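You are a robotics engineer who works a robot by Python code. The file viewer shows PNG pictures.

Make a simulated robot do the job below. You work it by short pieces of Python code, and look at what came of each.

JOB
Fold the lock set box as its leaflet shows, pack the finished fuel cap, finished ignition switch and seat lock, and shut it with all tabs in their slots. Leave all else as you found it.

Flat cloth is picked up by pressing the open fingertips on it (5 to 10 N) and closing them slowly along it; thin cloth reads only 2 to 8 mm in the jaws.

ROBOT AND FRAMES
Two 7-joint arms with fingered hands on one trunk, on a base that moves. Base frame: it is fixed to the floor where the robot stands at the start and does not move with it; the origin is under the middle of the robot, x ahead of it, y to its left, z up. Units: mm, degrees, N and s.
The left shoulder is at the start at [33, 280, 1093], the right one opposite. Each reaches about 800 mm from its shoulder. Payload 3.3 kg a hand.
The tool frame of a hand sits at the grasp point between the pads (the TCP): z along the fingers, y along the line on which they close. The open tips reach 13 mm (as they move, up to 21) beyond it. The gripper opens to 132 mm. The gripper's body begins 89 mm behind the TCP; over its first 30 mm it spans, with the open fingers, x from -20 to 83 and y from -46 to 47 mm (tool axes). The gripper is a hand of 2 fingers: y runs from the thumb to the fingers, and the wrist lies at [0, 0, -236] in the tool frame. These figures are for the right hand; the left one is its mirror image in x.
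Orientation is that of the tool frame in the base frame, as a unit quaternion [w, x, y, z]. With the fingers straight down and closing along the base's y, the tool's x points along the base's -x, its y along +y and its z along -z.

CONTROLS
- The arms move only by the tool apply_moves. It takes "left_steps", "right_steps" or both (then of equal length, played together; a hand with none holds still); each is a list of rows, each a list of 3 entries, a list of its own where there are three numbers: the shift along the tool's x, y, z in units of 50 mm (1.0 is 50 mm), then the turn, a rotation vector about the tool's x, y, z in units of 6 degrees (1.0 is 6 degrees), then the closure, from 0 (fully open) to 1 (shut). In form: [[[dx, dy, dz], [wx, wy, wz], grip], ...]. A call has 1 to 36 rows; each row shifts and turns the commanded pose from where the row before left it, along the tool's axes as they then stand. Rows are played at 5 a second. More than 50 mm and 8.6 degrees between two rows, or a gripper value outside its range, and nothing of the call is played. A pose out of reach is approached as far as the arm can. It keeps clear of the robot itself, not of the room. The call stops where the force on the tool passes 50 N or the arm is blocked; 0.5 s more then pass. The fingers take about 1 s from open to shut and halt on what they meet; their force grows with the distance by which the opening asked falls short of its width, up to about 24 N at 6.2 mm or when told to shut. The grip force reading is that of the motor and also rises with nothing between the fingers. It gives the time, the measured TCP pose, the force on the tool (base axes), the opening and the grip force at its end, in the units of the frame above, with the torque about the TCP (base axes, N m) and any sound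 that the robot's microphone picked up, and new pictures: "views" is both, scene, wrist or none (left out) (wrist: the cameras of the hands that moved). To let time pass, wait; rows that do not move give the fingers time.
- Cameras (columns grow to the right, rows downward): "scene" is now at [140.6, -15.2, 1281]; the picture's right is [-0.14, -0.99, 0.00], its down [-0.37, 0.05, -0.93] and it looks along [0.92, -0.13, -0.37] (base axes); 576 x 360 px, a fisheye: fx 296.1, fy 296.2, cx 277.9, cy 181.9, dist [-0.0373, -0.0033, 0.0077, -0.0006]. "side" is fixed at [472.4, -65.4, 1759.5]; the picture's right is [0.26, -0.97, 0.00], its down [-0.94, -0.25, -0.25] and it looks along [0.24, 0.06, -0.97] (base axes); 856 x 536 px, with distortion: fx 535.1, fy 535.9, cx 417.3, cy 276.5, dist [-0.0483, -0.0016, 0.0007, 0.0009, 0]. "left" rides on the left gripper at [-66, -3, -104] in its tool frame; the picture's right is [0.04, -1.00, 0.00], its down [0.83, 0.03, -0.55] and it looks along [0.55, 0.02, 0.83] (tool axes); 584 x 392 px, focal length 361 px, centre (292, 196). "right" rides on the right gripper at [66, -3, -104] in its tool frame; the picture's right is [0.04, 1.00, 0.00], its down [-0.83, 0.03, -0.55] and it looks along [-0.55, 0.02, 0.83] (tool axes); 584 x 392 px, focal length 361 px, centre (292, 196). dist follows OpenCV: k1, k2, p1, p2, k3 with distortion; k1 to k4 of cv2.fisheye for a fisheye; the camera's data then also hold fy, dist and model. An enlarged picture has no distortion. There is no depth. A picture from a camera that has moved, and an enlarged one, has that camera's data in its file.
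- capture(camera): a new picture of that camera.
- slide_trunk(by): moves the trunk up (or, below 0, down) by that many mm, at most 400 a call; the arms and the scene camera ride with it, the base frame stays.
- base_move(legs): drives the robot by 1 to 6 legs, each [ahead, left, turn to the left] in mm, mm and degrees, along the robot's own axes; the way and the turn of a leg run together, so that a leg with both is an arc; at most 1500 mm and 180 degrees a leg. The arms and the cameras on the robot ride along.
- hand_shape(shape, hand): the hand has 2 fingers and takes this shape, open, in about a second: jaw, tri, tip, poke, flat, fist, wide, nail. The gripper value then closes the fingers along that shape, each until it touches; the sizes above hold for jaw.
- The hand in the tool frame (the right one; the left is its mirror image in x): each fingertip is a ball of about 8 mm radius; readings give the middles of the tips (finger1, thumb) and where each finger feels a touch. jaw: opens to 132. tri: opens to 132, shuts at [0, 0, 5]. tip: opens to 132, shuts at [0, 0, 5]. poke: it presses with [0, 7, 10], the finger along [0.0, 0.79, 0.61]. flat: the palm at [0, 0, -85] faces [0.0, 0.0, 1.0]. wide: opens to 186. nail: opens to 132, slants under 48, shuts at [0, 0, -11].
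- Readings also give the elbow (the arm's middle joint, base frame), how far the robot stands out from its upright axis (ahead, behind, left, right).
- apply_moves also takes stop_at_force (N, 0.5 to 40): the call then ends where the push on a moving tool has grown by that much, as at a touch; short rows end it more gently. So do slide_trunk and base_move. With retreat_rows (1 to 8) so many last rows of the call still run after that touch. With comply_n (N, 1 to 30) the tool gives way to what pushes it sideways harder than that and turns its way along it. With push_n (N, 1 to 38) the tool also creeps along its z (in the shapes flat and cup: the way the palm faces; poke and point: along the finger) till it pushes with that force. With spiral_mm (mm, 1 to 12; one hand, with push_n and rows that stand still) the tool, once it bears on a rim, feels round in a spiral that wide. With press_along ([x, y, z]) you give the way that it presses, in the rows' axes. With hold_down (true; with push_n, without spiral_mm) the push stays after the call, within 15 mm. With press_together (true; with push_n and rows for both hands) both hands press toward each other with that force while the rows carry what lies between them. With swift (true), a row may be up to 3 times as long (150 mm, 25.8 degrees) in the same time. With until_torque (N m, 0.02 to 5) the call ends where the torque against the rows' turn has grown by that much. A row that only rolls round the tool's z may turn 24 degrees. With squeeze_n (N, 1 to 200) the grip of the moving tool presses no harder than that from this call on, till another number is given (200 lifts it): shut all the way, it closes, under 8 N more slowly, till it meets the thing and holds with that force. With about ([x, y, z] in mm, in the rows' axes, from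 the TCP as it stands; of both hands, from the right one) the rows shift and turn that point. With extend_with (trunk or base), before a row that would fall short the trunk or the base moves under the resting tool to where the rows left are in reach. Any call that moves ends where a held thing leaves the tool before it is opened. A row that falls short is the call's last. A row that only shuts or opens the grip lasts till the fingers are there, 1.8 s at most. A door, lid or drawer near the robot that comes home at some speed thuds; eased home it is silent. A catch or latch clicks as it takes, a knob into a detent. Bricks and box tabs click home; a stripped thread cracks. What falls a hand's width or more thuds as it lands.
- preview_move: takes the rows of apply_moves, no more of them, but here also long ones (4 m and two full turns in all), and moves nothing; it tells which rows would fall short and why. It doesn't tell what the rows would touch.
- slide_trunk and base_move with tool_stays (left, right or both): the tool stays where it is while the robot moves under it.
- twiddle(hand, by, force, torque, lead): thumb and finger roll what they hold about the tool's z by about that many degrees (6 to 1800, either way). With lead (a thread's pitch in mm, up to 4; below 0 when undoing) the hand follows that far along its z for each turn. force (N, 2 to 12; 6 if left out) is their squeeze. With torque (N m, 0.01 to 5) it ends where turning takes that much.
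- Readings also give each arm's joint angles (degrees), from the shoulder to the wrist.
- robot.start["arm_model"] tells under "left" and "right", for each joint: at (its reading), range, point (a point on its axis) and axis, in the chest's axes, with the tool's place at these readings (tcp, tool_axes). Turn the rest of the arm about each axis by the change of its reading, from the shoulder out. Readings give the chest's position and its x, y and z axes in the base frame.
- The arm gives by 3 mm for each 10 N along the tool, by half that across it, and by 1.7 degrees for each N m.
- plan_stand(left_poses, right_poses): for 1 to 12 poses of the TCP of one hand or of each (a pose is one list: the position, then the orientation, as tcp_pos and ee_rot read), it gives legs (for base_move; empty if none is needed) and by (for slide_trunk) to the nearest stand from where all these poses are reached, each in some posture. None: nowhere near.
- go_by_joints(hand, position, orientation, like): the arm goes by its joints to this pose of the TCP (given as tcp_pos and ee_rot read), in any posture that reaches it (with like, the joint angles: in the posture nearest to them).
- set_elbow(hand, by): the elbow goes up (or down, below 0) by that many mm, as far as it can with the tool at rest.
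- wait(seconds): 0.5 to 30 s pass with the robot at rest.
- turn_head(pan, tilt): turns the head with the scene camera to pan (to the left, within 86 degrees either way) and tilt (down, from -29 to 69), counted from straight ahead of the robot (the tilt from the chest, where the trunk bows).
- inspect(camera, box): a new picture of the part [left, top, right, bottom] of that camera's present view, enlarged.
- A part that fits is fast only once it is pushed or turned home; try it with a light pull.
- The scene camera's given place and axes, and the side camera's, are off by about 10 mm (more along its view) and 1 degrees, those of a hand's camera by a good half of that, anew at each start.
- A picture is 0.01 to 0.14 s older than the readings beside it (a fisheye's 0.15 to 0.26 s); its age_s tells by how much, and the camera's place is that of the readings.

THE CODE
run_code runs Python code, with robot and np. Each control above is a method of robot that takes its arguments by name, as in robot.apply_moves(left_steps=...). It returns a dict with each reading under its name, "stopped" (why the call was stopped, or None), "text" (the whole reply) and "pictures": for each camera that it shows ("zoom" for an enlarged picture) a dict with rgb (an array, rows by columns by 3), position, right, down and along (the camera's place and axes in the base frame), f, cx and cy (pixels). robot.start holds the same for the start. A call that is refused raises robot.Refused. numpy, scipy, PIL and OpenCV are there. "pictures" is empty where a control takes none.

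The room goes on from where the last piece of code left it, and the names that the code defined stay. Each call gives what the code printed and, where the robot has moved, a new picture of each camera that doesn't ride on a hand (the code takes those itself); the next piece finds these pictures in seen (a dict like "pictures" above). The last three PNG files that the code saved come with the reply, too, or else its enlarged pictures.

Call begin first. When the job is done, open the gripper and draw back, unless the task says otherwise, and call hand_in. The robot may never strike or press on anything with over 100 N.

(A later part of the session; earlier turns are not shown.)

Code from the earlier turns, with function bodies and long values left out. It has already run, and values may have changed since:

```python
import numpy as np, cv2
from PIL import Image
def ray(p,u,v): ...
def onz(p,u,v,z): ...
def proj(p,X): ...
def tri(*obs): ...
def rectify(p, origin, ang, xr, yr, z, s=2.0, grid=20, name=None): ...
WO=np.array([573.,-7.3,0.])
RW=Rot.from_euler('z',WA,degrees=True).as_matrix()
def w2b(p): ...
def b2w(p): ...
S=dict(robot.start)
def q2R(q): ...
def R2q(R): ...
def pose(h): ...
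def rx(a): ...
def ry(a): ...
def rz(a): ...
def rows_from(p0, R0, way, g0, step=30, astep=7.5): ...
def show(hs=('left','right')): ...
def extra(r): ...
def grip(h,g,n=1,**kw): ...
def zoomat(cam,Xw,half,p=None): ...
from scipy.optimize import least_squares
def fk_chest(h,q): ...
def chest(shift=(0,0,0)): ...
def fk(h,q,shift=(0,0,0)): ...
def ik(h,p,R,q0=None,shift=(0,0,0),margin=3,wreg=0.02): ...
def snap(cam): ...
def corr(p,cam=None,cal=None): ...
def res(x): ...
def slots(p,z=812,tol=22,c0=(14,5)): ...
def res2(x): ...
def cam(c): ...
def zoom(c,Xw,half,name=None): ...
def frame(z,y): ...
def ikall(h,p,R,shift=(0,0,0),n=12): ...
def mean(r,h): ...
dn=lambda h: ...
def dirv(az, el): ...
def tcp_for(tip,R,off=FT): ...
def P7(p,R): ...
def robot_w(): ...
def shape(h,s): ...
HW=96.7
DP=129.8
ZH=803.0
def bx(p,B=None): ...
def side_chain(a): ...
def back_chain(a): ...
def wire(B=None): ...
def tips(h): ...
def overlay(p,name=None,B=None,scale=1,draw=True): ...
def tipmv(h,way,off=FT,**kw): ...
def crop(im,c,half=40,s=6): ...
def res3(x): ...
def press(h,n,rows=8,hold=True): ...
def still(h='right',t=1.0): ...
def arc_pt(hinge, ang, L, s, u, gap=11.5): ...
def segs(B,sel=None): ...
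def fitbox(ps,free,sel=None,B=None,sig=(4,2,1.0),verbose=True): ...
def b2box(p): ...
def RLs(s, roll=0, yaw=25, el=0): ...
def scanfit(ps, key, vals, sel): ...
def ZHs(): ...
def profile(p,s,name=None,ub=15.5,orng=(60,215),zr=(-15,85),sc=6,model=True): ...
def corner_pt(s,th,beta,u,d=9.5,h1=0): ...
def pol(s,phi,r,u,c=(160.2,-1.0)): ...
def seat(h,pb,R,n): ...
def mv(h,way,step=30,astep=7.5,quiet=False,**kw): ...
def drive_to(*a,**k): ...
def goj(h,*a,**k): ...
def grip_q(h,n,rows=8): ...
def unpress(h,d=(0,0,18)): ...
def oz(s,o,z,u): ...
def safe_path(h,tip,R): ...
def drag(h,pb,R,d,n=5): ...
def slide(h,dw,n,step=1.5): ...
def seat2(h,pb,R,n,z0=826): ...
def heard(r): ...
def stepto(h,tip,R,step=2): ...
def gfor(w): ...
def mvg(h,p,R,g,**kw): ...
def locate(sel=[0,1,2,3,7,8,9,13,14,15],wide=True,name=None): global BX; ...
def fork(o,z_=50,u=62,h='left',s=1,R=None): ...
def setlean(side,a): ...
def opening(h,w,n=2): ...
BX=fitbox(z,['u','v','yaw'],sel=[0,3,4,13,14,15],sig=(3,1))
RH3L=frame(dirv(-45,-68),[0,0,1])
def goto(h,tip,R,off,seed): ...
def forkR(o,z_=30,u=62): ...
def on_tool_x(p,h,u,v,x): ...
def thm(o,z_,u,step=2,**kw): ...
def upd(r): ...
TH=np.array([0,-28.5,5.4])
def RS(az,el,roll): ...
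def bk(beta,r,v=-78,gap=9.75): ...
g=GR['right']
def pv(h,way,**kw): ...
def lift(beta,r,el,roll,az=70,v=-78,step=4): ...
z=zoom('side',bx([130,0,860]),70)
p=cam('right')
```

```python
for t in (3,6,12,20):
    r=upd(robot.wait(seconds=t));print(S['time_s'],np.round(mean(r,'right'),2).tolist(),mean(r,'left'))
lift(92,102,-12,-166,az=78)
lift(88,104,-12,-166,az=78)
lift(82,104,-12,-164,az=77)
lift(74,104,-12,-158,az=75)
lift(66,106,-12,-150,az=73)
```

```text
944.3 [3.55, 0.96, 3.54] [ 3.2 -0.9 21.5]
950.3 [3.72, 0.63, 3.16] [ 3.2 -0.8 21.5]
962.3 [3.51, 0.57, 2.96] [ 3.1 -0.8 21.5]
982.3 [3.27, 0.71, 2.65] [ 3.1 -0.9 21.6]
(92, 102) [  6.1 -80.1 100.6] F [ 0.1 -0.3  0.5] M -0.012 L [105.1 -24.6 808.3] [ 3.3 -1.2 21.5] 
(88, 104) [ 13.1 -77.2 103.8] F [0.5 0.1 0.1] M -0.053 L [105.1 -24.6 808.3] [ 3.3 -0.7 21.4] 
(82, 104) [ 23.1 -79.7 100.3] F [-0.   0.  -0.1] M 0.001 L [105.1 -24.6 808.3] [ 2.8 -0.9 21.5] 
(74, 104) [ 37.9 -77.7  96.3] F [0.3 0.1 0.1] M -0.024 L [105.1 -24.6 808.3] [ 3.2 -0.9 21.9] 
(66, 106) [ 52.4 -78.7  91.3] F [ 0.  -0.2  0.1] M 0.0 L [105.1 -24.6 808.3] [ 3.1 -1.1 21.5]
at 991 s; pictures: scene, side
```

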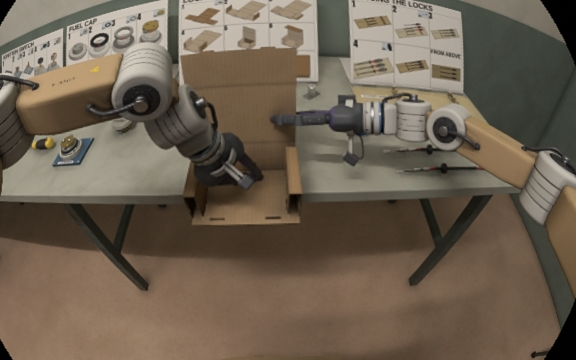

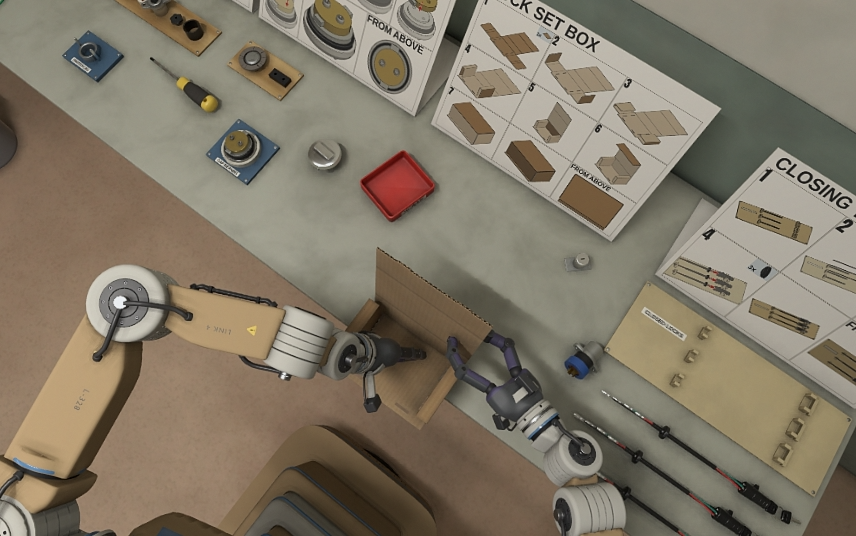

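```python
def bprof(p,name=None,vb=-96.7,ur=(-20,230),zr=(-15,265),sc=3,model=True,gam=0.7):
    W=int((ur[1]-ur[0])*sc);H=int((zr[1]-zr[0])*sc)
    Z,U=np.meshgrid(zr[1]-np.arange(H)/sc,ur[0]+np.arange(W)/sc,indexing='ij')
    P=np.stack([U,np.full(U.shape,vb),ZH+Z],-1).reshape(-1,3)@rz(BX['yaw']).T+[BX['u'],BX['v'],0]
    P=P@RW.T+WO
    px=proj(p,P).reshape(H,W,2).astype(np.float32)
    px[((P-p['position'])@p['along']<10).reshape(H,W)]=-100
    im=cv2.remap(np.ascontiguousarray(p['rgb']),px[...,0],px[...,1],cv2.INTER_CUBIC)
    im=(255*(im/255.)**gam).astype(np.uint8)
    def xy(u,z): return (int((u-ur[0])*sc),int((zr[1]-z)*sc))
    st=20 if sc<5 else 10
    for u in range(-(-ur[0]//st)*st,ur[1],st):
        cv2.putText(im,str(u),(xy(u,0)[0]-12,12),0,0.4,(0,0,255),1)
        for z in range(-(-zr[0]//st)*st,zr[1],st): cv2.circle(im,xy(u,z),1,(0,0,255),-1)
    for z in range(-(-zr[0]//st)*st,zr[1],st): cv2.putText(im,str(z),(2,xy(0,z)[1]+4),0,0.4,(0,0,255),1)
    if model:
        c=np.vstack([[0,0],back_chain(BX['B'])])
        for a,b in zip(c[:-1],c[1:]): cv2.line(im,xy(*a),xy(*b),(0,255,255),1,cv2.LINE_AA)
    for h in('left','right'):
        for t in tips(h): t=b2box(t);cv2.circle(im,xy(t[0],t[2]-ZH),int(8.5*sc),(255,255,0),1)
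    if name: Image.fromarray(im).save(name)
    return im
p0,R0=pose('right')
mv('right',(p0+[-10,-60,10],R0,g),quiet=True,step=15)
RB=RS(80,-8,-90)
way=[(bx([190,-215,ZH+150]),RB,g)]
if pv('right',way): mv('right',way,step=20)
BX['B']=[75,5,0]
p=cam('right');overlay(p,'a.png',scale=2,draw=False);bprof(p,'b.png')
```

```text
8 every row is in reach
  >> left_touch: [[-0.2, 29.5, 13.9], -] | right joints allow a turn about the tool's z of: [110.0, -270.0]
right p [ 117.3 -217.7  953.4] z [0.15, 0.98, -0.14] y [0.02, 0.14, 0.99] F [-0.6  0.1 -0.4] M [0.0, 0.0, 0.0] w 40.4 gf 0.0 tips [[-0.1, 28.1, 5.4], [-0.3, -28.6, 5.0]] q [86.2, 17.4, -93.3, 16.7, -25.2, 80.9, 57.1]
at 995 s; pictures: scene, side, a.png, b.png
```

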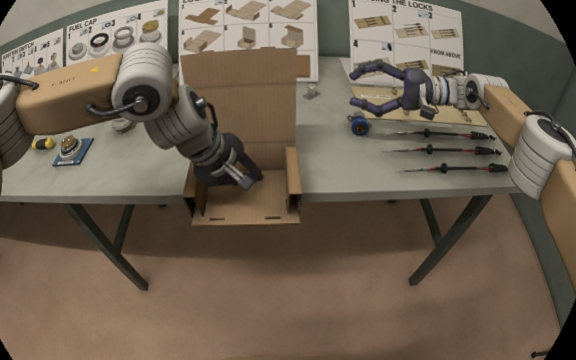

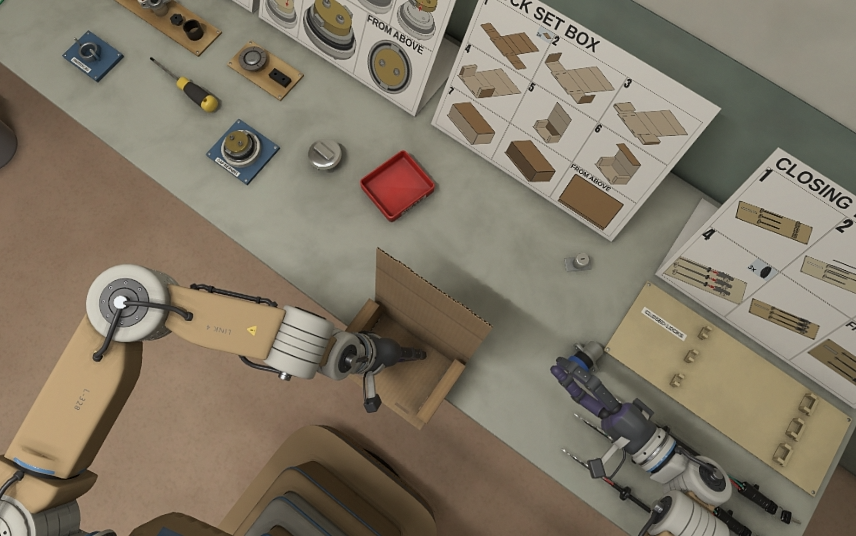

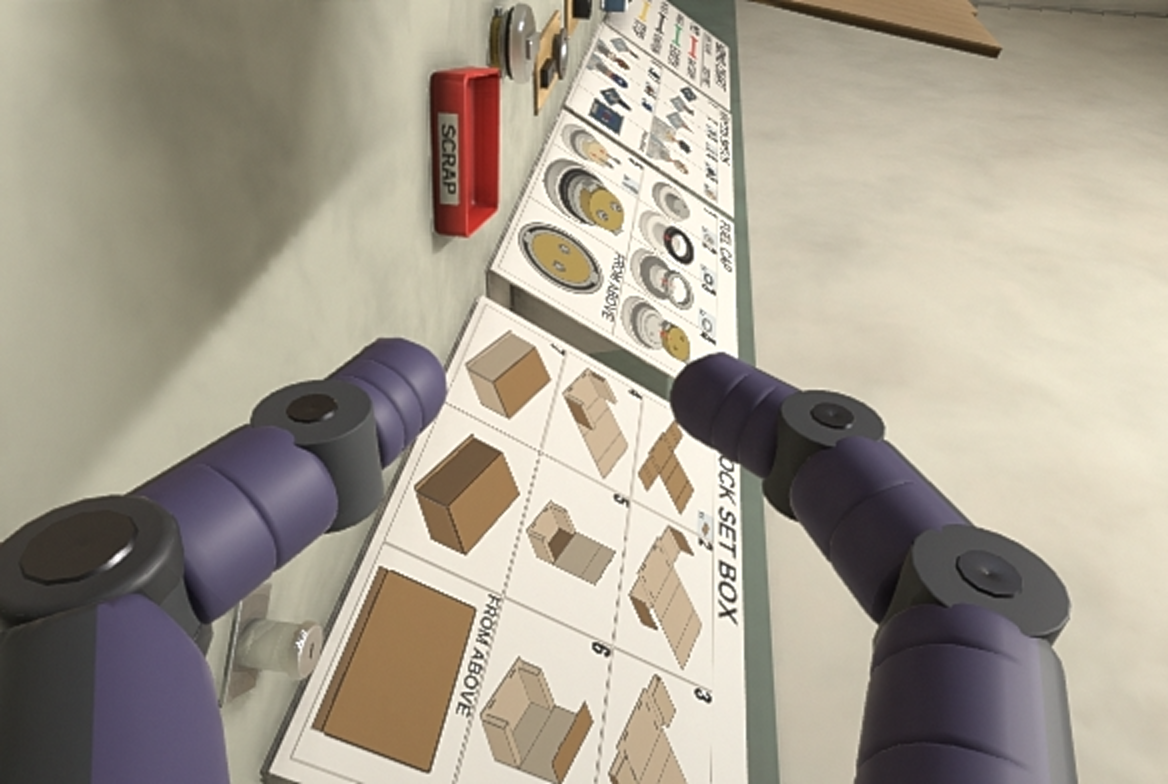

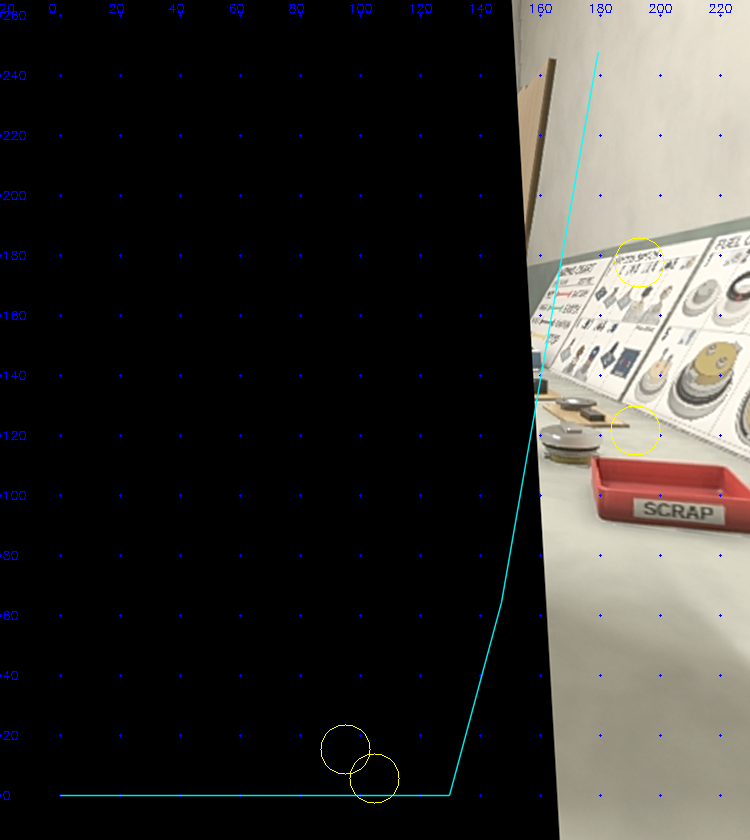

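```python
print(robot.start['stands out'])
grip_q('left',8,4)
for i in range(4):
    slide('left',(22,0,0),8,step=3)
unpress('left',(0,0,20))
BX['u']+=86;BX['B']=[79,4,0]
z=zoom('side',[70,10,800],150)
BX=fitbox(z,['u','v','yaw'],sel=[0,3,9],sig=(6,3,1));overlay(z,'b.png')
```

```text
[474.0, 280.0, 382.0, 454.0]
  >> left joints allow a turn about the tool's z of: [310.0, -70.0]
   left [125.4 -26.4 808.9] FL [-2.8 -1.1  8. ] FR [ 0.1  0.  -0.3]
  >> left joints allow a turn about the tool's z of: [310.0, -80.0]
   left [146.7 -26.5 807.9] FL [-3.   0.2  7.1] FR [-0.3 -0.3  0. ]
  >> left joints allow a turn about the tool's z of: [300.0, -90.0]
   left [169.4 -28.2 808.9] FL [-3.3  0.3  9.1] FR [-0.1 -0.   0.2]
  >> left joints allow a turn about the tool's z of: [300.0, -160.0]
   left [192.1 -26.7 809.2] FL [-2.1 -0.7  8.4] FR [0.2 0.5 0.1]
fit {'u': 14.7, 'v': -12.7, 'yaw': 2.5, 'R': [90, 90, 90], 'L': [90, 90, 90], 'B': [79, 4, 0]}
at 1006 s; pictures: scene, side, b.png
```

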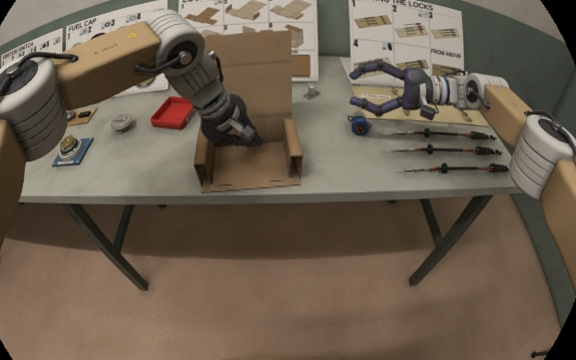

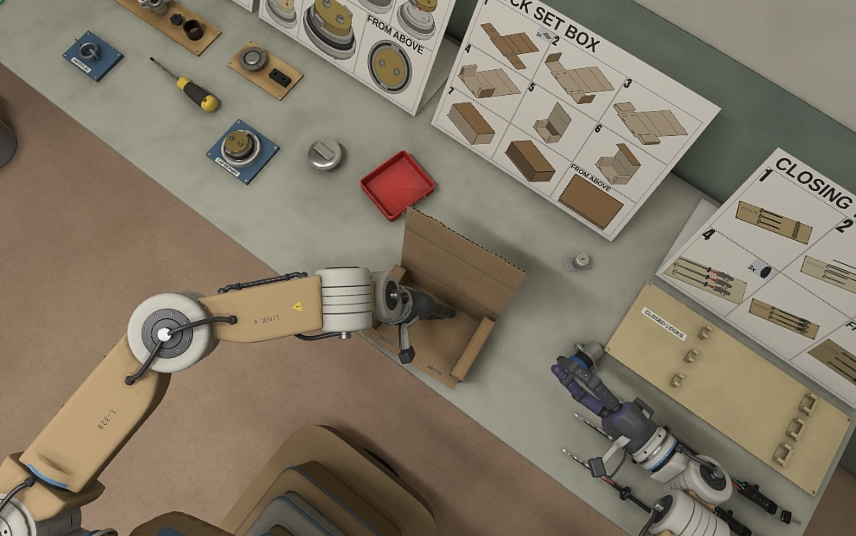

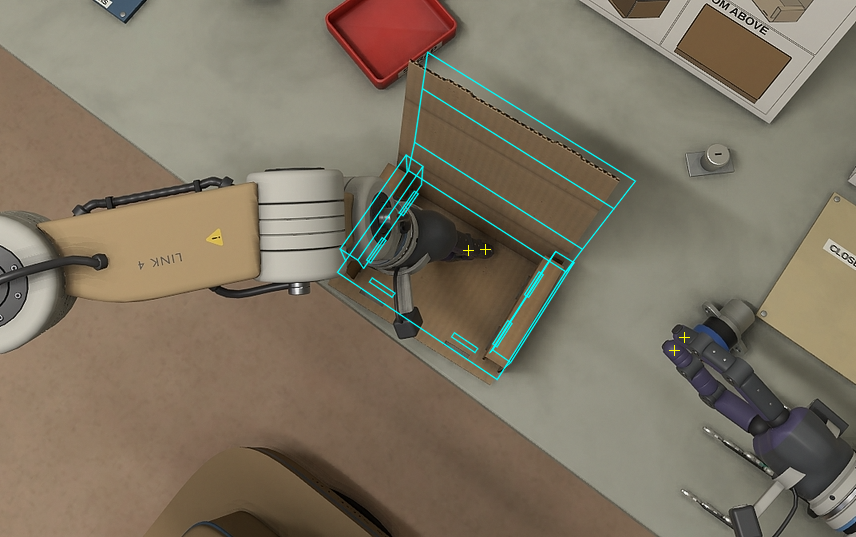

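```python
def pickfit(p,pairs):
    W=np.array([b2w(onz(p,u,v,P[2]))[:2] for (u,v),P in pairs]);Bp=np.array([P[:2] for _,P in pairs],float)
    a=W-W.mean(0);b=Bp-Bp.mean(0);yaw=np.degrees(np.arctan2((b[:,0]*a[:,1]-b[:,1]*a[:,0]).sum(),(a*b).sum()))
    R=rz(yaw)[:2,:2];t=W.mean(0)-R@Bp.mean(0);print('res',np.round(W-(Bp@R.T+t),1).tolist())
    BX.update(u=float(t[0]),v=float(t[1]),yaw=float(yaw));print(BX)
zz_=zoom('side',[70,0,800],80,'a.png')
```

```text
at 1006 s; pictures: a.png
```

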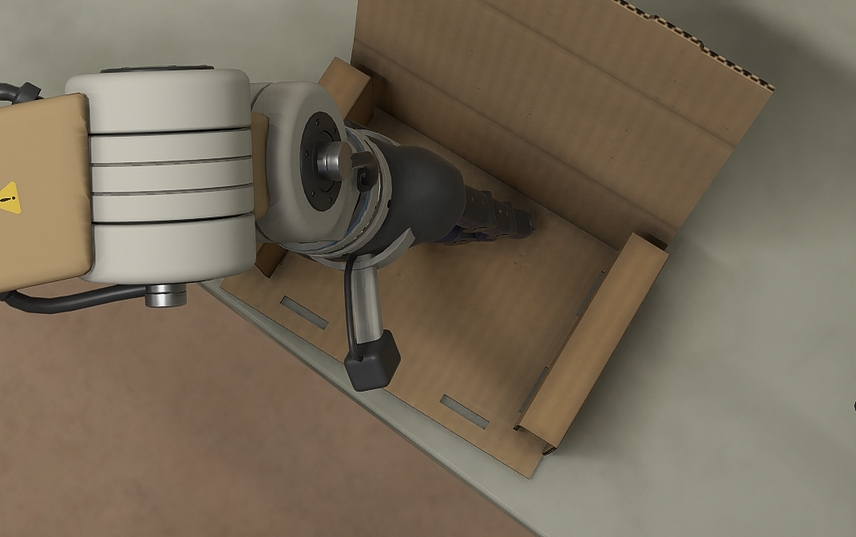

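```python
pickfit(zz_,[((530,478),(0,-HW,ZH)),((220,287),(0,HW,ZH)),((304,313),(12.5,50,ZH)),((465,412),(12.5,-50,ZH))])
BX=fitbox(zz_,['u','v','yaw'],sel=[0,3,9],sig=(1.5,1));overlay(zz_,'a.png')
def pickback(p,pairs):
    # pairs: pixel, index in chain (1 lid crease,2 flap crease,3 end), side
    def f(a):
        c=back_chain(list(a));return np.concatenate([proj(p,w2b(bx([c[i,0],s*HW,ZH+c[i,1]])))[0]-np.array(px) for px,i,s in pairs]+[0.02*(a-np.array(BX['B']))])
    s=least_squares(f,np.array(BX['B'],float));BX['B']=[float(x) for x in np.round(s.x,1)];print(BX['B'],np.round(s.fun[:-3],1),back_chain(BX['B']))
pickback(zz_,[((775,90),3,-1),((735,148),2,-1),((677,231),1,-1),((355,38),1,1)])
sp=seen['side'];pp_=corr({**sp,'cam':'side'}) if 0 else cam('side')
for zz in (150,250,350): print(zz,b2w(onz(pp_,435,505,zz)),b2w(onz(pp_,320,425,zz)))
print(robot_w())
```

```text
res [[0.4, 0.4], [0.5, -0.6], [-0.4, 0.2], [-0.5, 0.0]]
{'u': 2.718057459540791, 'v': -11.750498870835305, 'yaw': 4.736055029716946, 'R': [90, 90, 90], 'L': [90, 90, 90], 'B': [79, 4, 0]}
fit {'u': 1.9, 'v': -11.2, 'yaw': 4.6, 'R': [90, 90, 90], 'L': [90, 90, 90], 'B': [79, 4, 0]}
[80.8, 0.8, -1.0] [ 3.3  1.9  2.4  1.4  2.  -0.2 -2.4 -0.2] [[129.8   0. ]
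 [140.4  65.6]
 [157.7 182.4]
 [168.3 246.5]
 [168.8 249.7]]
150 [-226.7 -264.9  150. ] [-246.9  131.2  150. ]
250 [-216.7 -253.5  250. ] [-235.6  117.9  250. ]
350 [-206.7 -242.1  350. ] [-224.3  104.6  350. ]
(np.float64(-489.5025707806123), np.float64(-63.649612718159695), -1.1000000000000014)
at 1006 s; pictures: a.png
```

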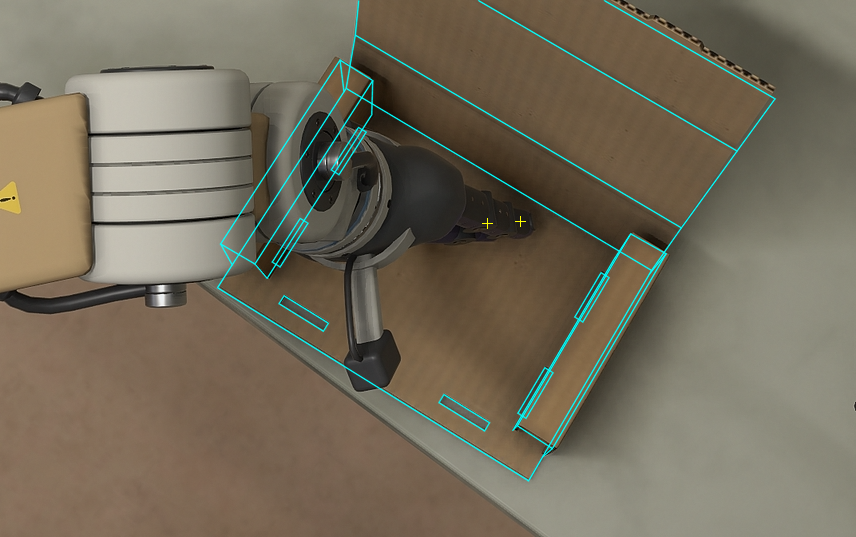

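```python
BX['u']+=0.6
tipmv('left',[(bx([55,-15,ZH+30]),RH3L)],quiet=True,step=15)
drive_to(-420,-64,tool_stays='both')
show()
seat2('left',(50,-15),RH3L,20)
```

```text
robot [-417.7  -64.6   -1. ]
left p [ 31.8   5.  836.8] z [0.26, -0.27, -0.93] y [0.66, -0.65, 0.38] F [ 0.   0.2 -0.2] M [-0.01, -0.03, -0.01] w 0.2 gf 0.1 tips [[-0.3, 34.7, 16.4], [0.2, 20.7, 2.6]] q [104.0, 19.6, -97.4, 102.7, -66.8, -5.2, 129.5]
right p [ 117.3 -214.2  953.3] z [0.15, 0.98, -0.14] y [0.02, 0.14, 0.99] F [0.9 0.1 0.9] M [0.0, -0.01, 0.01] w 40.4 gf 0.0 tips [[-0.1, 28.1, 5.4], [-0.3, -28.6, 5.0]] q [71.4, 37.6, -54.3, 60.7, -57.9, 46.6, 37.6]
   hover [ 49.5 -14.9 812.8]
   seated [ 50.3 -16.6 808.2] [ 2.2 -1.8 20.3]
at 1016 s; pictures: scene, side
```

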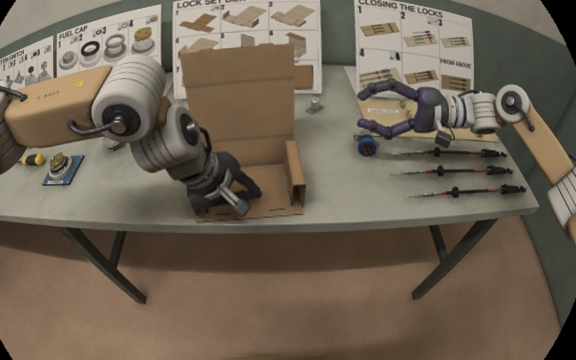

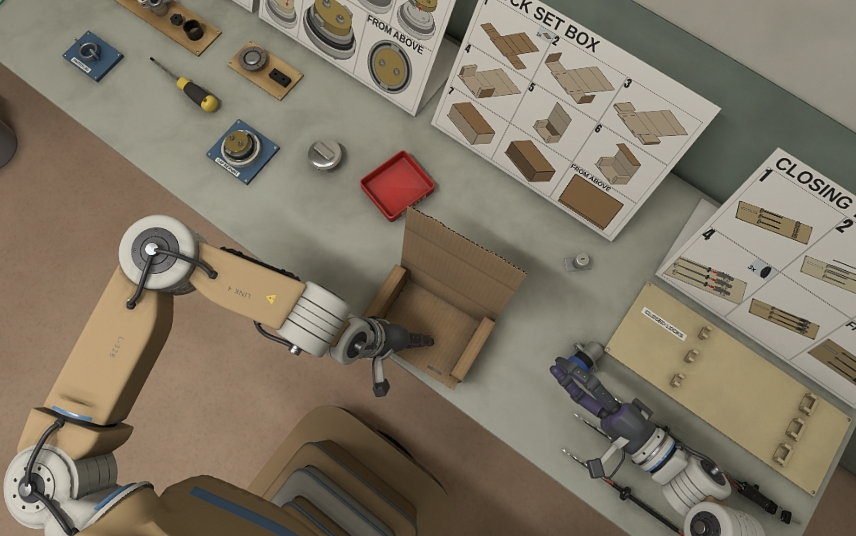

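```python
def gof(w): return float(np.interp(w,[0,10,25,32.2,38.9,89,103.5,132],[0.99,0.92,0.815,0.76,0.702,0.3,0.2,0.0]))
def d2(a): a=np.radians(a);return np.array([np.cos(a),np.sin(a)])
def n2(a): a=np.radians(a);return np.array([-np.sin(a),np.cos(a)])
def forkAB(A,B,vA=-78,az=78,el=-4):
    zt=dirv(az,el);D=np.array(B)-np.array(A);dv=-(D[0]*zt[0]+D[1]*zt[2])/zt[1]
    y=np.array([D[0],dv,D[1]]);d=np.linalg.norm(y);y/=d
    Rb=rz(BX['yaw']);R=frame(Rb@zt,Rb@y)
    mid=bx(np.array([A[0],vA,ZH+A[1]])+y*d/2)
    return mid-R@np.array([0,0,5.3]),R,gof(d-16.5)
CC=np.array([157.7,182.4]);LAM=81.6
def flapway(phi,a=20,b=52,gA=9.75,gB=9.75,vA=-78,C=None,lam=None,**kw):
    C=CC if C is None else np.array(C,float);lam=LAM if lam is None else lam
    return forkAB(C-a*d2(lam)+gA*n2(lam),C+b*d2(lam+phi)-gB*n2(lam+phi),vA,**kw)
q=S['right_joint angles']
for ph in (0,30,60,90,115):
    P_,R_,g_=flapway(ph);q,e,a=ik('right',P_,R_,q);print(ph,b2box(P_),round(g_,2),np.round(q),e,a)
w0=flapway(0,gA=16,gB=16,vA=-125)
if pv('right',[w0]): mv('right',[w0],step=15)
still(t=1)
print([b2box(t)-[0,0,ZH] for t in tips('right')])
p=cam('right');overlay(p,'a.png',scale=2,draw=True);bprof(p,'b.png')
```

```text
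0 [ 158.9  -83.9 1001.6] 0.55 [ 84.  12. -64.  33. -50.  51.  64.] 0.0 0.0
30 [ 145.3  -80.9 1002.6] 0.58 [ 80.  18. -62.  49. -44.  44.  50.] 0.0 0.0
60 [133.  -78.7 996.6] 0.64 [ 78.  22. -65.  58. -36.  42.  33.] 0.0 0.0
90 [125.3 -77.9 985.2] 0.73 [ 77.  25. -71.  63. -27.  42.  13.] 0.0 0.0
115 [124.  -78.5 973.8] 0.8 [ 78.  26. -78.  64. -19.  43.  -7.] 0.0 0.0
5 every row is in reach
  >> left_touch: [[0.0, 28.1, 12.9], -] | right joints allow a turn about the tool's z of: [110.0, -340.0]
right p [ 170.6 -129.5 1002.2] z [0.13, 0.99, -0.07] y [0.54, -0.01, 0.84] F [-0.6 -0.6 -0.5] M [0.0, -0.01, -0.05] w 64.1 gf 0.0 tips [[-0.6, 39.8, 5.0], [-0.1, -40.9, 5.4]] q [86.8, 14.9, -67.6, 27.7, -55.8, 58.6, 67.2]
    left meanF [1.81, -1.96, 21.46] tip [ 54.4 -22.6 807.2] [[-0.6, 28.1, 12.3], None]
    right meanF [0.01, -0.31, 0.16] tip [ 193.5 -125.4 1034.8] 
[array([ 181.3, -129. ,  231.8]), array([ 137.9, -124.3,  163.9])]
at 1019 s; pictures: scene, side, a.png, b.png
```

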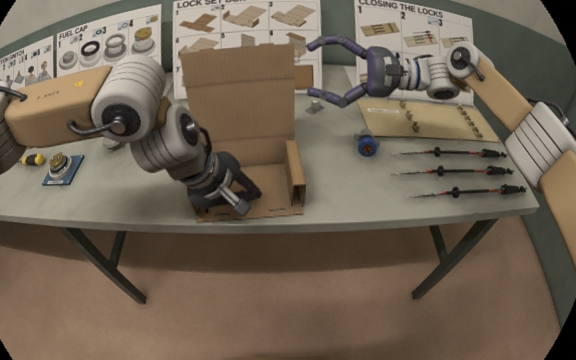

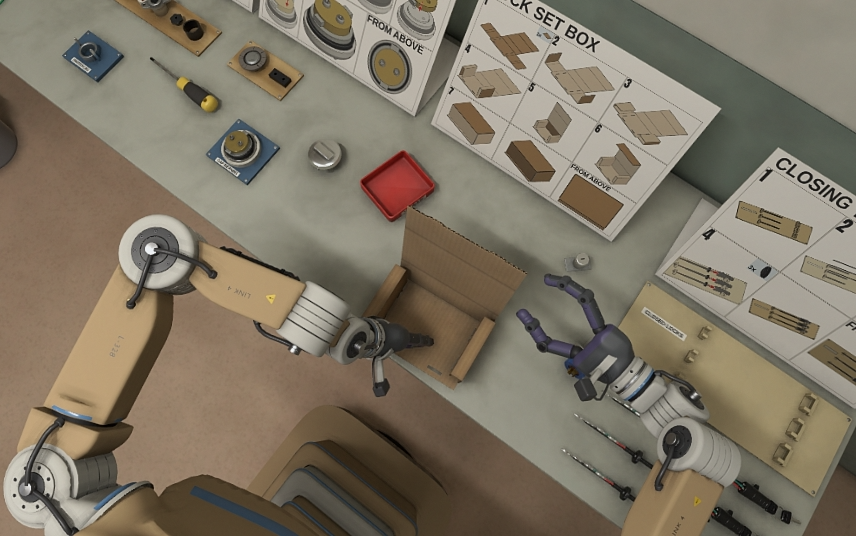

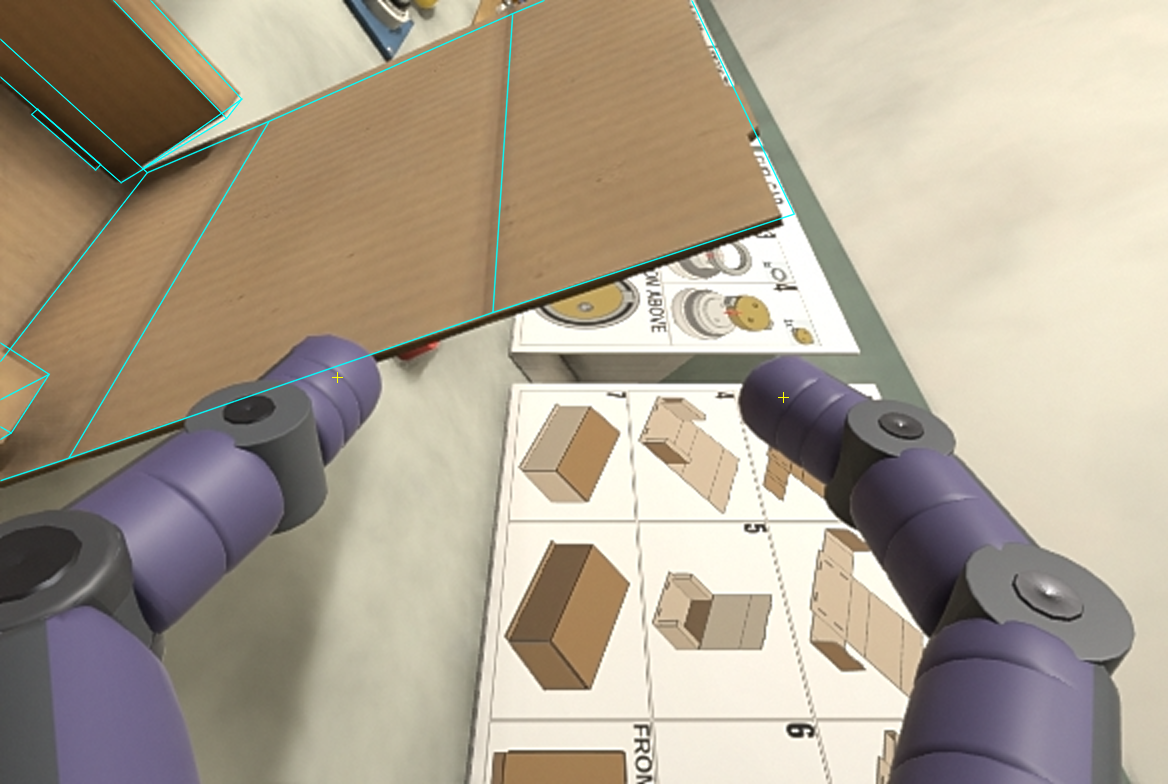

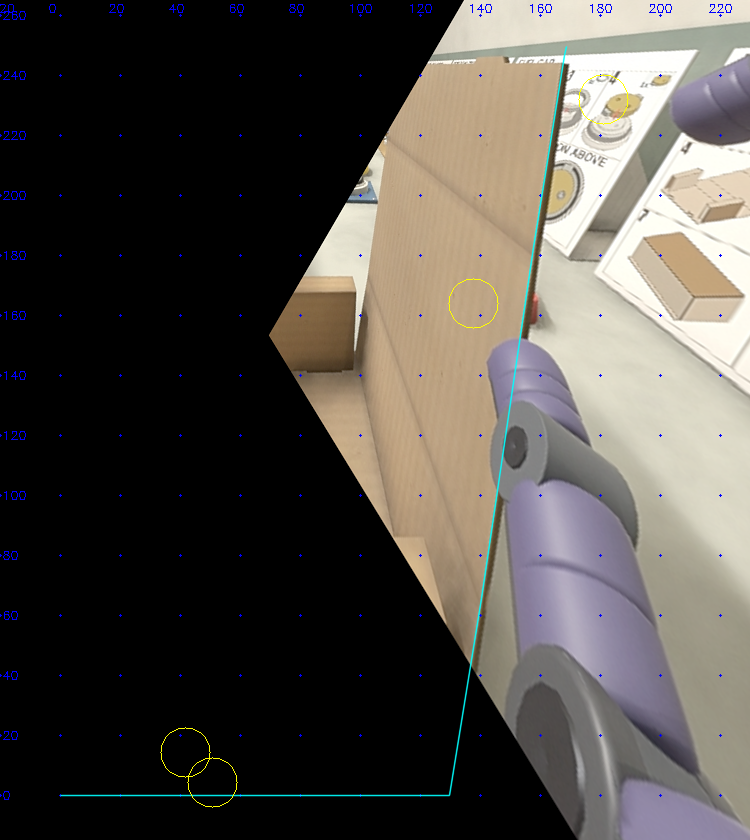

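```python
CC=np.array([158.3,181.0])
def fstep(phi,step=4,wait=0.5,**kw):
    w=flapway(phi,**kw);r=mv('right',[w],step=step,astep=3,quiet=True)
    r2=upd(robot.wait(seconds=wait))
    print(phi,[b2box(t)-[0,0,ZH] for t in tips('right')],'F',mean(r2,'right'),'Mv',round(float((RW.T@np.array(S['right_moment']))[1]),2),'gf',S['right_grip_force'],'FL',mean(r2,'left'),r2.get('right_touch'))
mv('right',[flapway(0,gA=16,gB=16,vA=-78)],step=8,quiet=True,stop_at_force=3)
fstep(0,a=18);fstep(12,a=18);fstep(24,a=18);fstep(36,a=18)
p=cam('right');overlay(p,'a.png',scale=2,draw=False);bprof(p,'b.png')
```

```text
0 [array([175.5, -79.9, 231.9]), array([145.5, -79.2, 164.2])] F [ 0.1  0.2 -0.2] Mv 0.01 gf 0.0 FL [ 2.2 -2.6 19.7] None
12 [array([167. , -76.4, 235.9]), array([146.4, -77.6, 165.3])] F [-1.2  0.8  0.3] Mv 0.21 gf 0.3 FL [ 1.5 -2.4 19.9] [[5.1, 44.1, -14.8], [-6.7, -36.3, 5.7]]
24 [array([151.2, -75.3, 230.6]), array([143.5, -79.7, 167.8])] F [-1.7 -1.3  1. ] Mv 0.31 gf 0.7 FL [ 1.7 -1.6 20.1] [[6.7, 43.9, -18.4], [-6.1, -32.4, 7.2]]
36 [array([141.6, -73.7, 230.7]), array([144.7, -79.3, 165.4])] F [-1.7 -2.3  2.3] Mv 0.37 gf 0.0 FL [ 1.8 -1.5 20.5] [[5.9, 31.9, 3.0], [-5.6, -36.3, 12.0]]
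at 1029 s; pictures: scene, side, a.png, b.png
```

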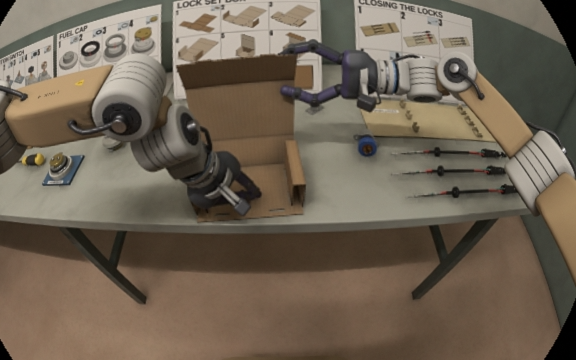

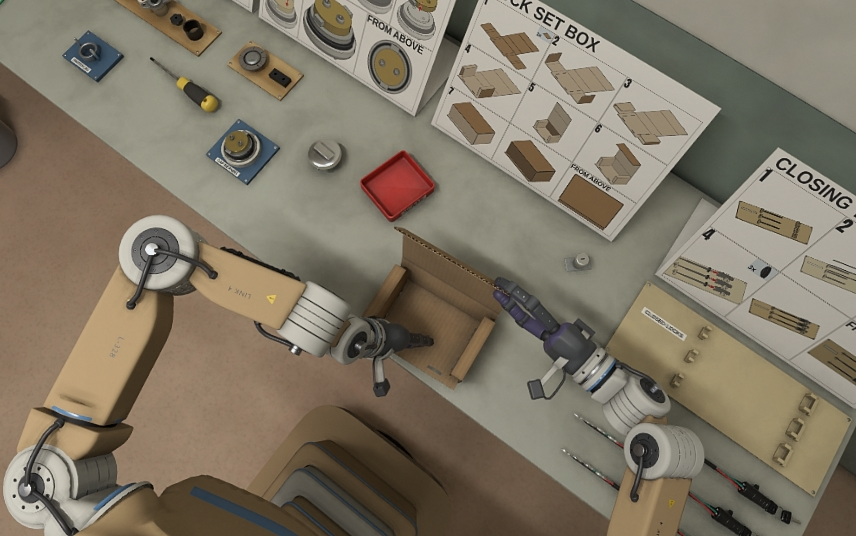

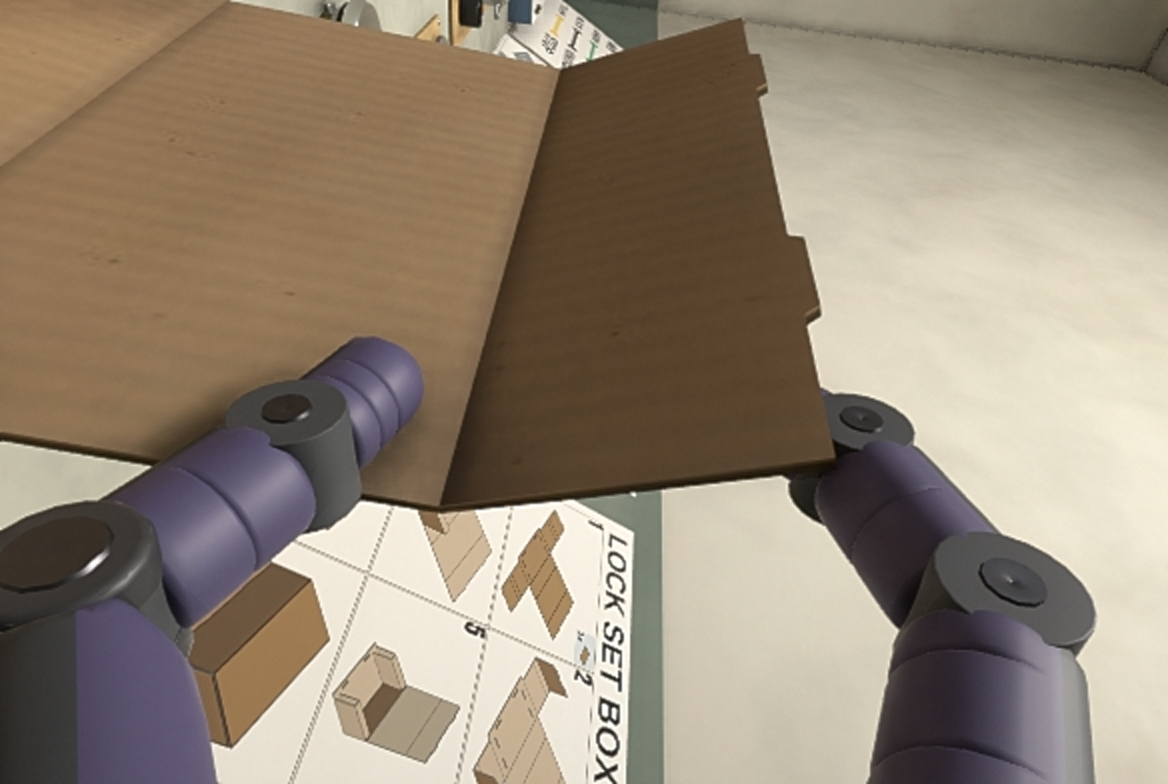

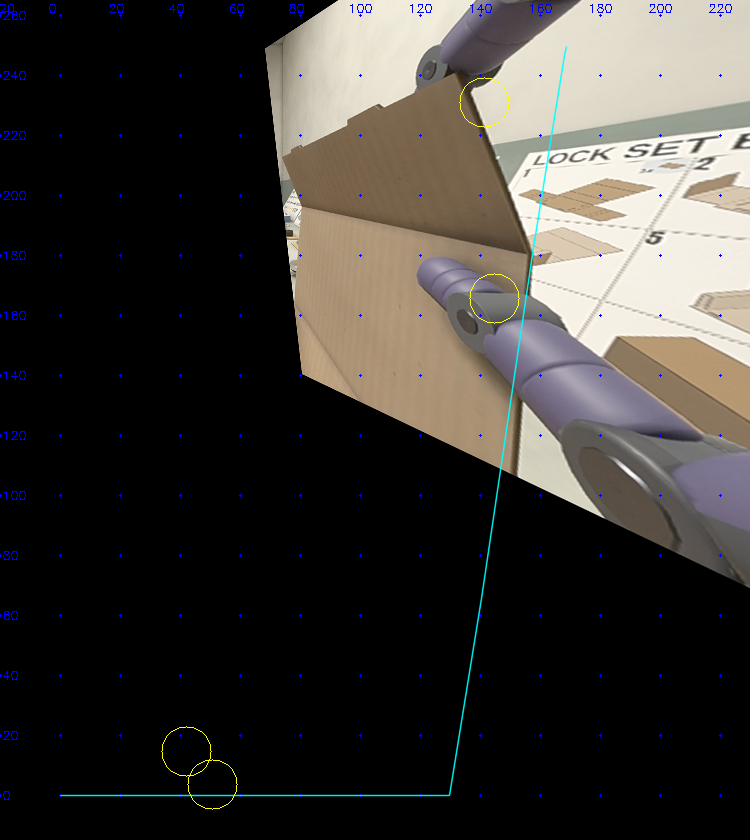

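```python
fstep(48,a=19);fstep(60,a=20);fstep(72,a=20);fstep(84,a=21,vA=-80)
p=cam('right');overlay(p,'a.png',scale=2,draw=False);bprof(p,'b.png',ur=(60,210),zr=(110,250),sc=5)
```

```text
48 [array([132. , -70.2, 229.4]), array([145. , -78.5, 165.3])] F [-1.7 -2.   3.4] Mv 0.25 gf 0.1 FL [ 2.  -1.6 20.1] [[4.7, 31.0, 5.1], [-5.4, -37.0, 12.0]]
60 [array([123.9, -70.6, 219.6]), array([141.5, -80.3, 170.8])] F [-1.3 -2.8  5.5] Mv 0.29 gf 1.0 FL [ 2.1 -1.2 19.9] [[5.5, 25.2, 3.5], [-7.3, -35.8, -10.8]]
72 [array([113.6, -68.8, 215.4]), array([144.5, -78.5, 163.8])] F [-1.4 -1.5  5.2] Mv 0.24 gf 0.1 FL [ 2.1 -1.6 20.2] [[4.8, 26.6, 5.2], [-4.0, -39.0, 7.2]]
  >> left_touch: [[0.4, 28.1, 12.9], -] | right_touch: [[6.3, 27.7, 6.0], [-6.4, -39.5, -10.3]] | right joints allow a turn about the tool's z of: [200.0, -260.0] | stopped in row 3 (right hand): the held thing left the tool; the commanded pose is now the measured one
STOPPED stopped in row 3 (right hand): the held thing left the tool; the commanded pose is now the measured one
84 [array([112.3, -69.2, 213.2]), array([144.3, -79.5, 165.5])] F [-0.3 -2.7  2.3] Mv 0.15 gf 0.1 FL [ 1.6 -1.4 19.7] [[6.7, 27.1, 4.7], [-5.5, -41.0, -10.4]]
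at 1036 s; pictures: scene, side, a.png, b.png
```

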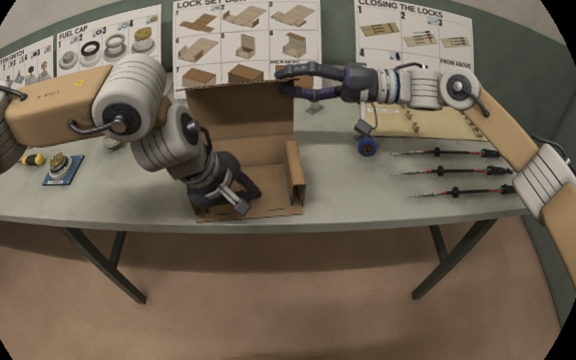

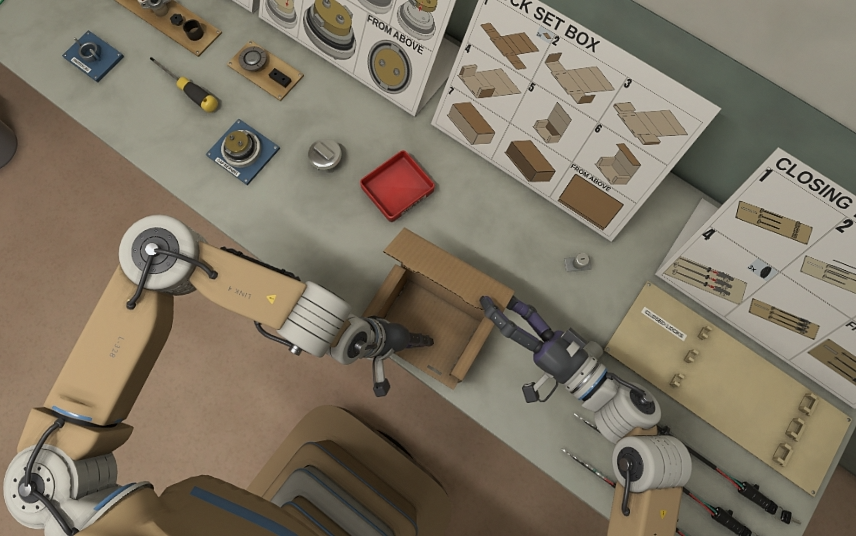

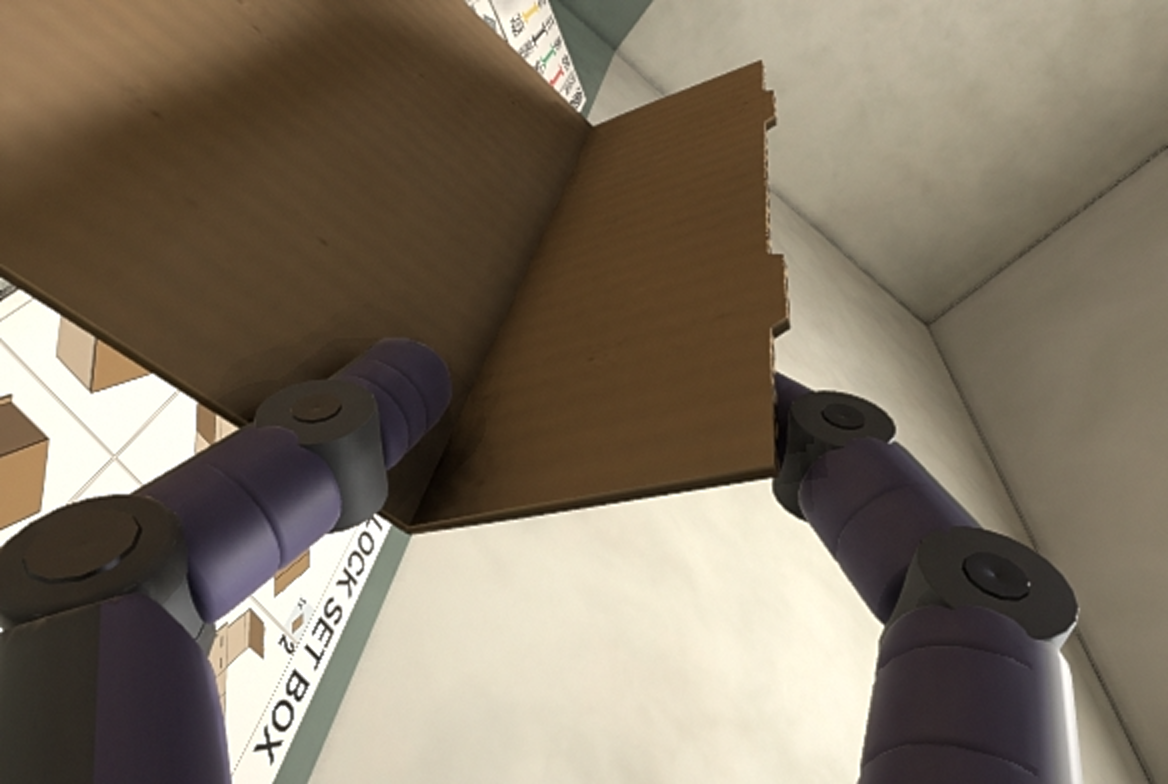

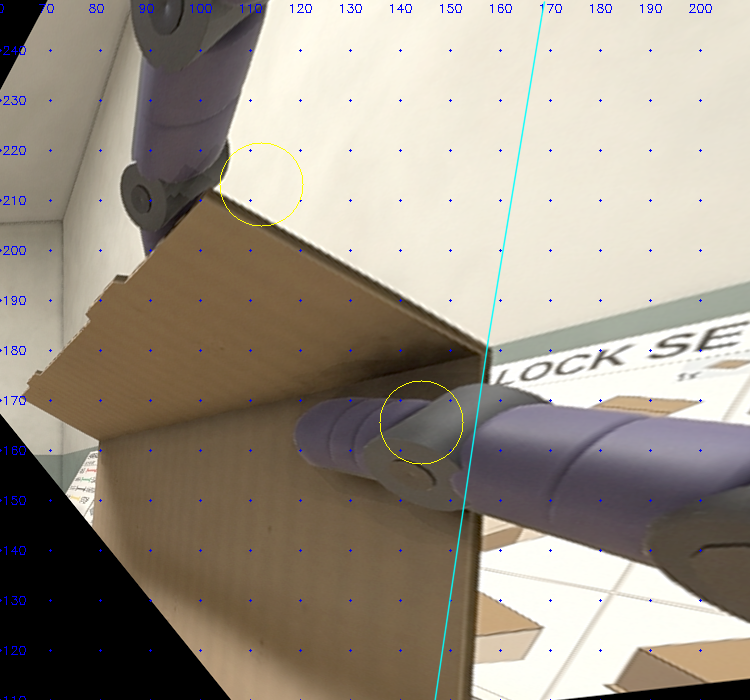

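```python
fstep(84,a=22,b=49,vA=-80);fstep(96,a=23,b=49,vA=-81);fstep(106,a=25,b=49,vA=-82);fstep(114,a=26,b=49,vA=-82)
p=cam('right');overlay(p,'a.png',scale=2,draw=False);bprof(p,'b.png',ur=(60,210),zr=(110,250),sc=5)
```

```text
>> left_touch: [[0.3, 28.4, 13.2], -] | right_touch: [[6.2, 25.1, 4.7], [-7.3, -41.4, -11.5]] | right joints allow a turn about the tool's z of: [200.0, -260.0] | stopped in row 2 (right hand): the held thing left the tool; the commanded pose is now the measured one
STOPPED stopped in row 2 (right hand): the held thing left the tool; the commanded pose is now the measured one
84 [array([113.4, -67.2, 206.8]), array([145.2, -77.2, 163.3])] F [ 0.3 -1.2  2.6] Mv 0.06 gf 0.1 FL [ 2.  -1.9 20.4] [[6.2, 24.4, 5.3], [-6.8, -41.2, -10.5]]
  >> left_touch: [[0.2, 28.4, 13.5], -] | right_touch: [[5.6, 24.0, 6.1], [-5.6, -40.4, -10.3]] | right joints allow a turn about the tool's z of: [200.0, -260.0] | stopped in row 3 (right hand): the held thing left the tool; the commanded pose is now the measured one
STOPPED stopped in row 3 (right hand): the held thing left the tool; the commanded pose is now the measured one
96 [array([109.7, -66.9, 208.9]), array([143.4, -77.8, 166.2])] F [ 0.5 -0.4  1.7] Mv 0.08 gf 0.1 FL [ 1.6 -1.4 20.4] [[6.5, 25.8, 5.5], [-5.2, -39.9, -11.4]]
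106 [array([107.4, -70.7, 185.4]), array([147.4, -80.9, 157.2])] F [-1.   1.9  4.2] Mv 0.1 gf 0.2 FL [ 1.3 -2.  20. ] [[4.9, 19.8, 5.4], [-3.0, -39.9, -8.3]]
114 [array([107.8, -71.6, 179.8]), array([148.2, -83.7, 156.9])] F [-0.5  1.2  2.9] Mv 0.07 gf 0.0 FL [ 2.  -1.9 20.3] [[4.6, 18.8, 5.3], [-3.0, -38.5, -7.3]]
at 1042 s; pictures: scene, side, a.png, b.png
```

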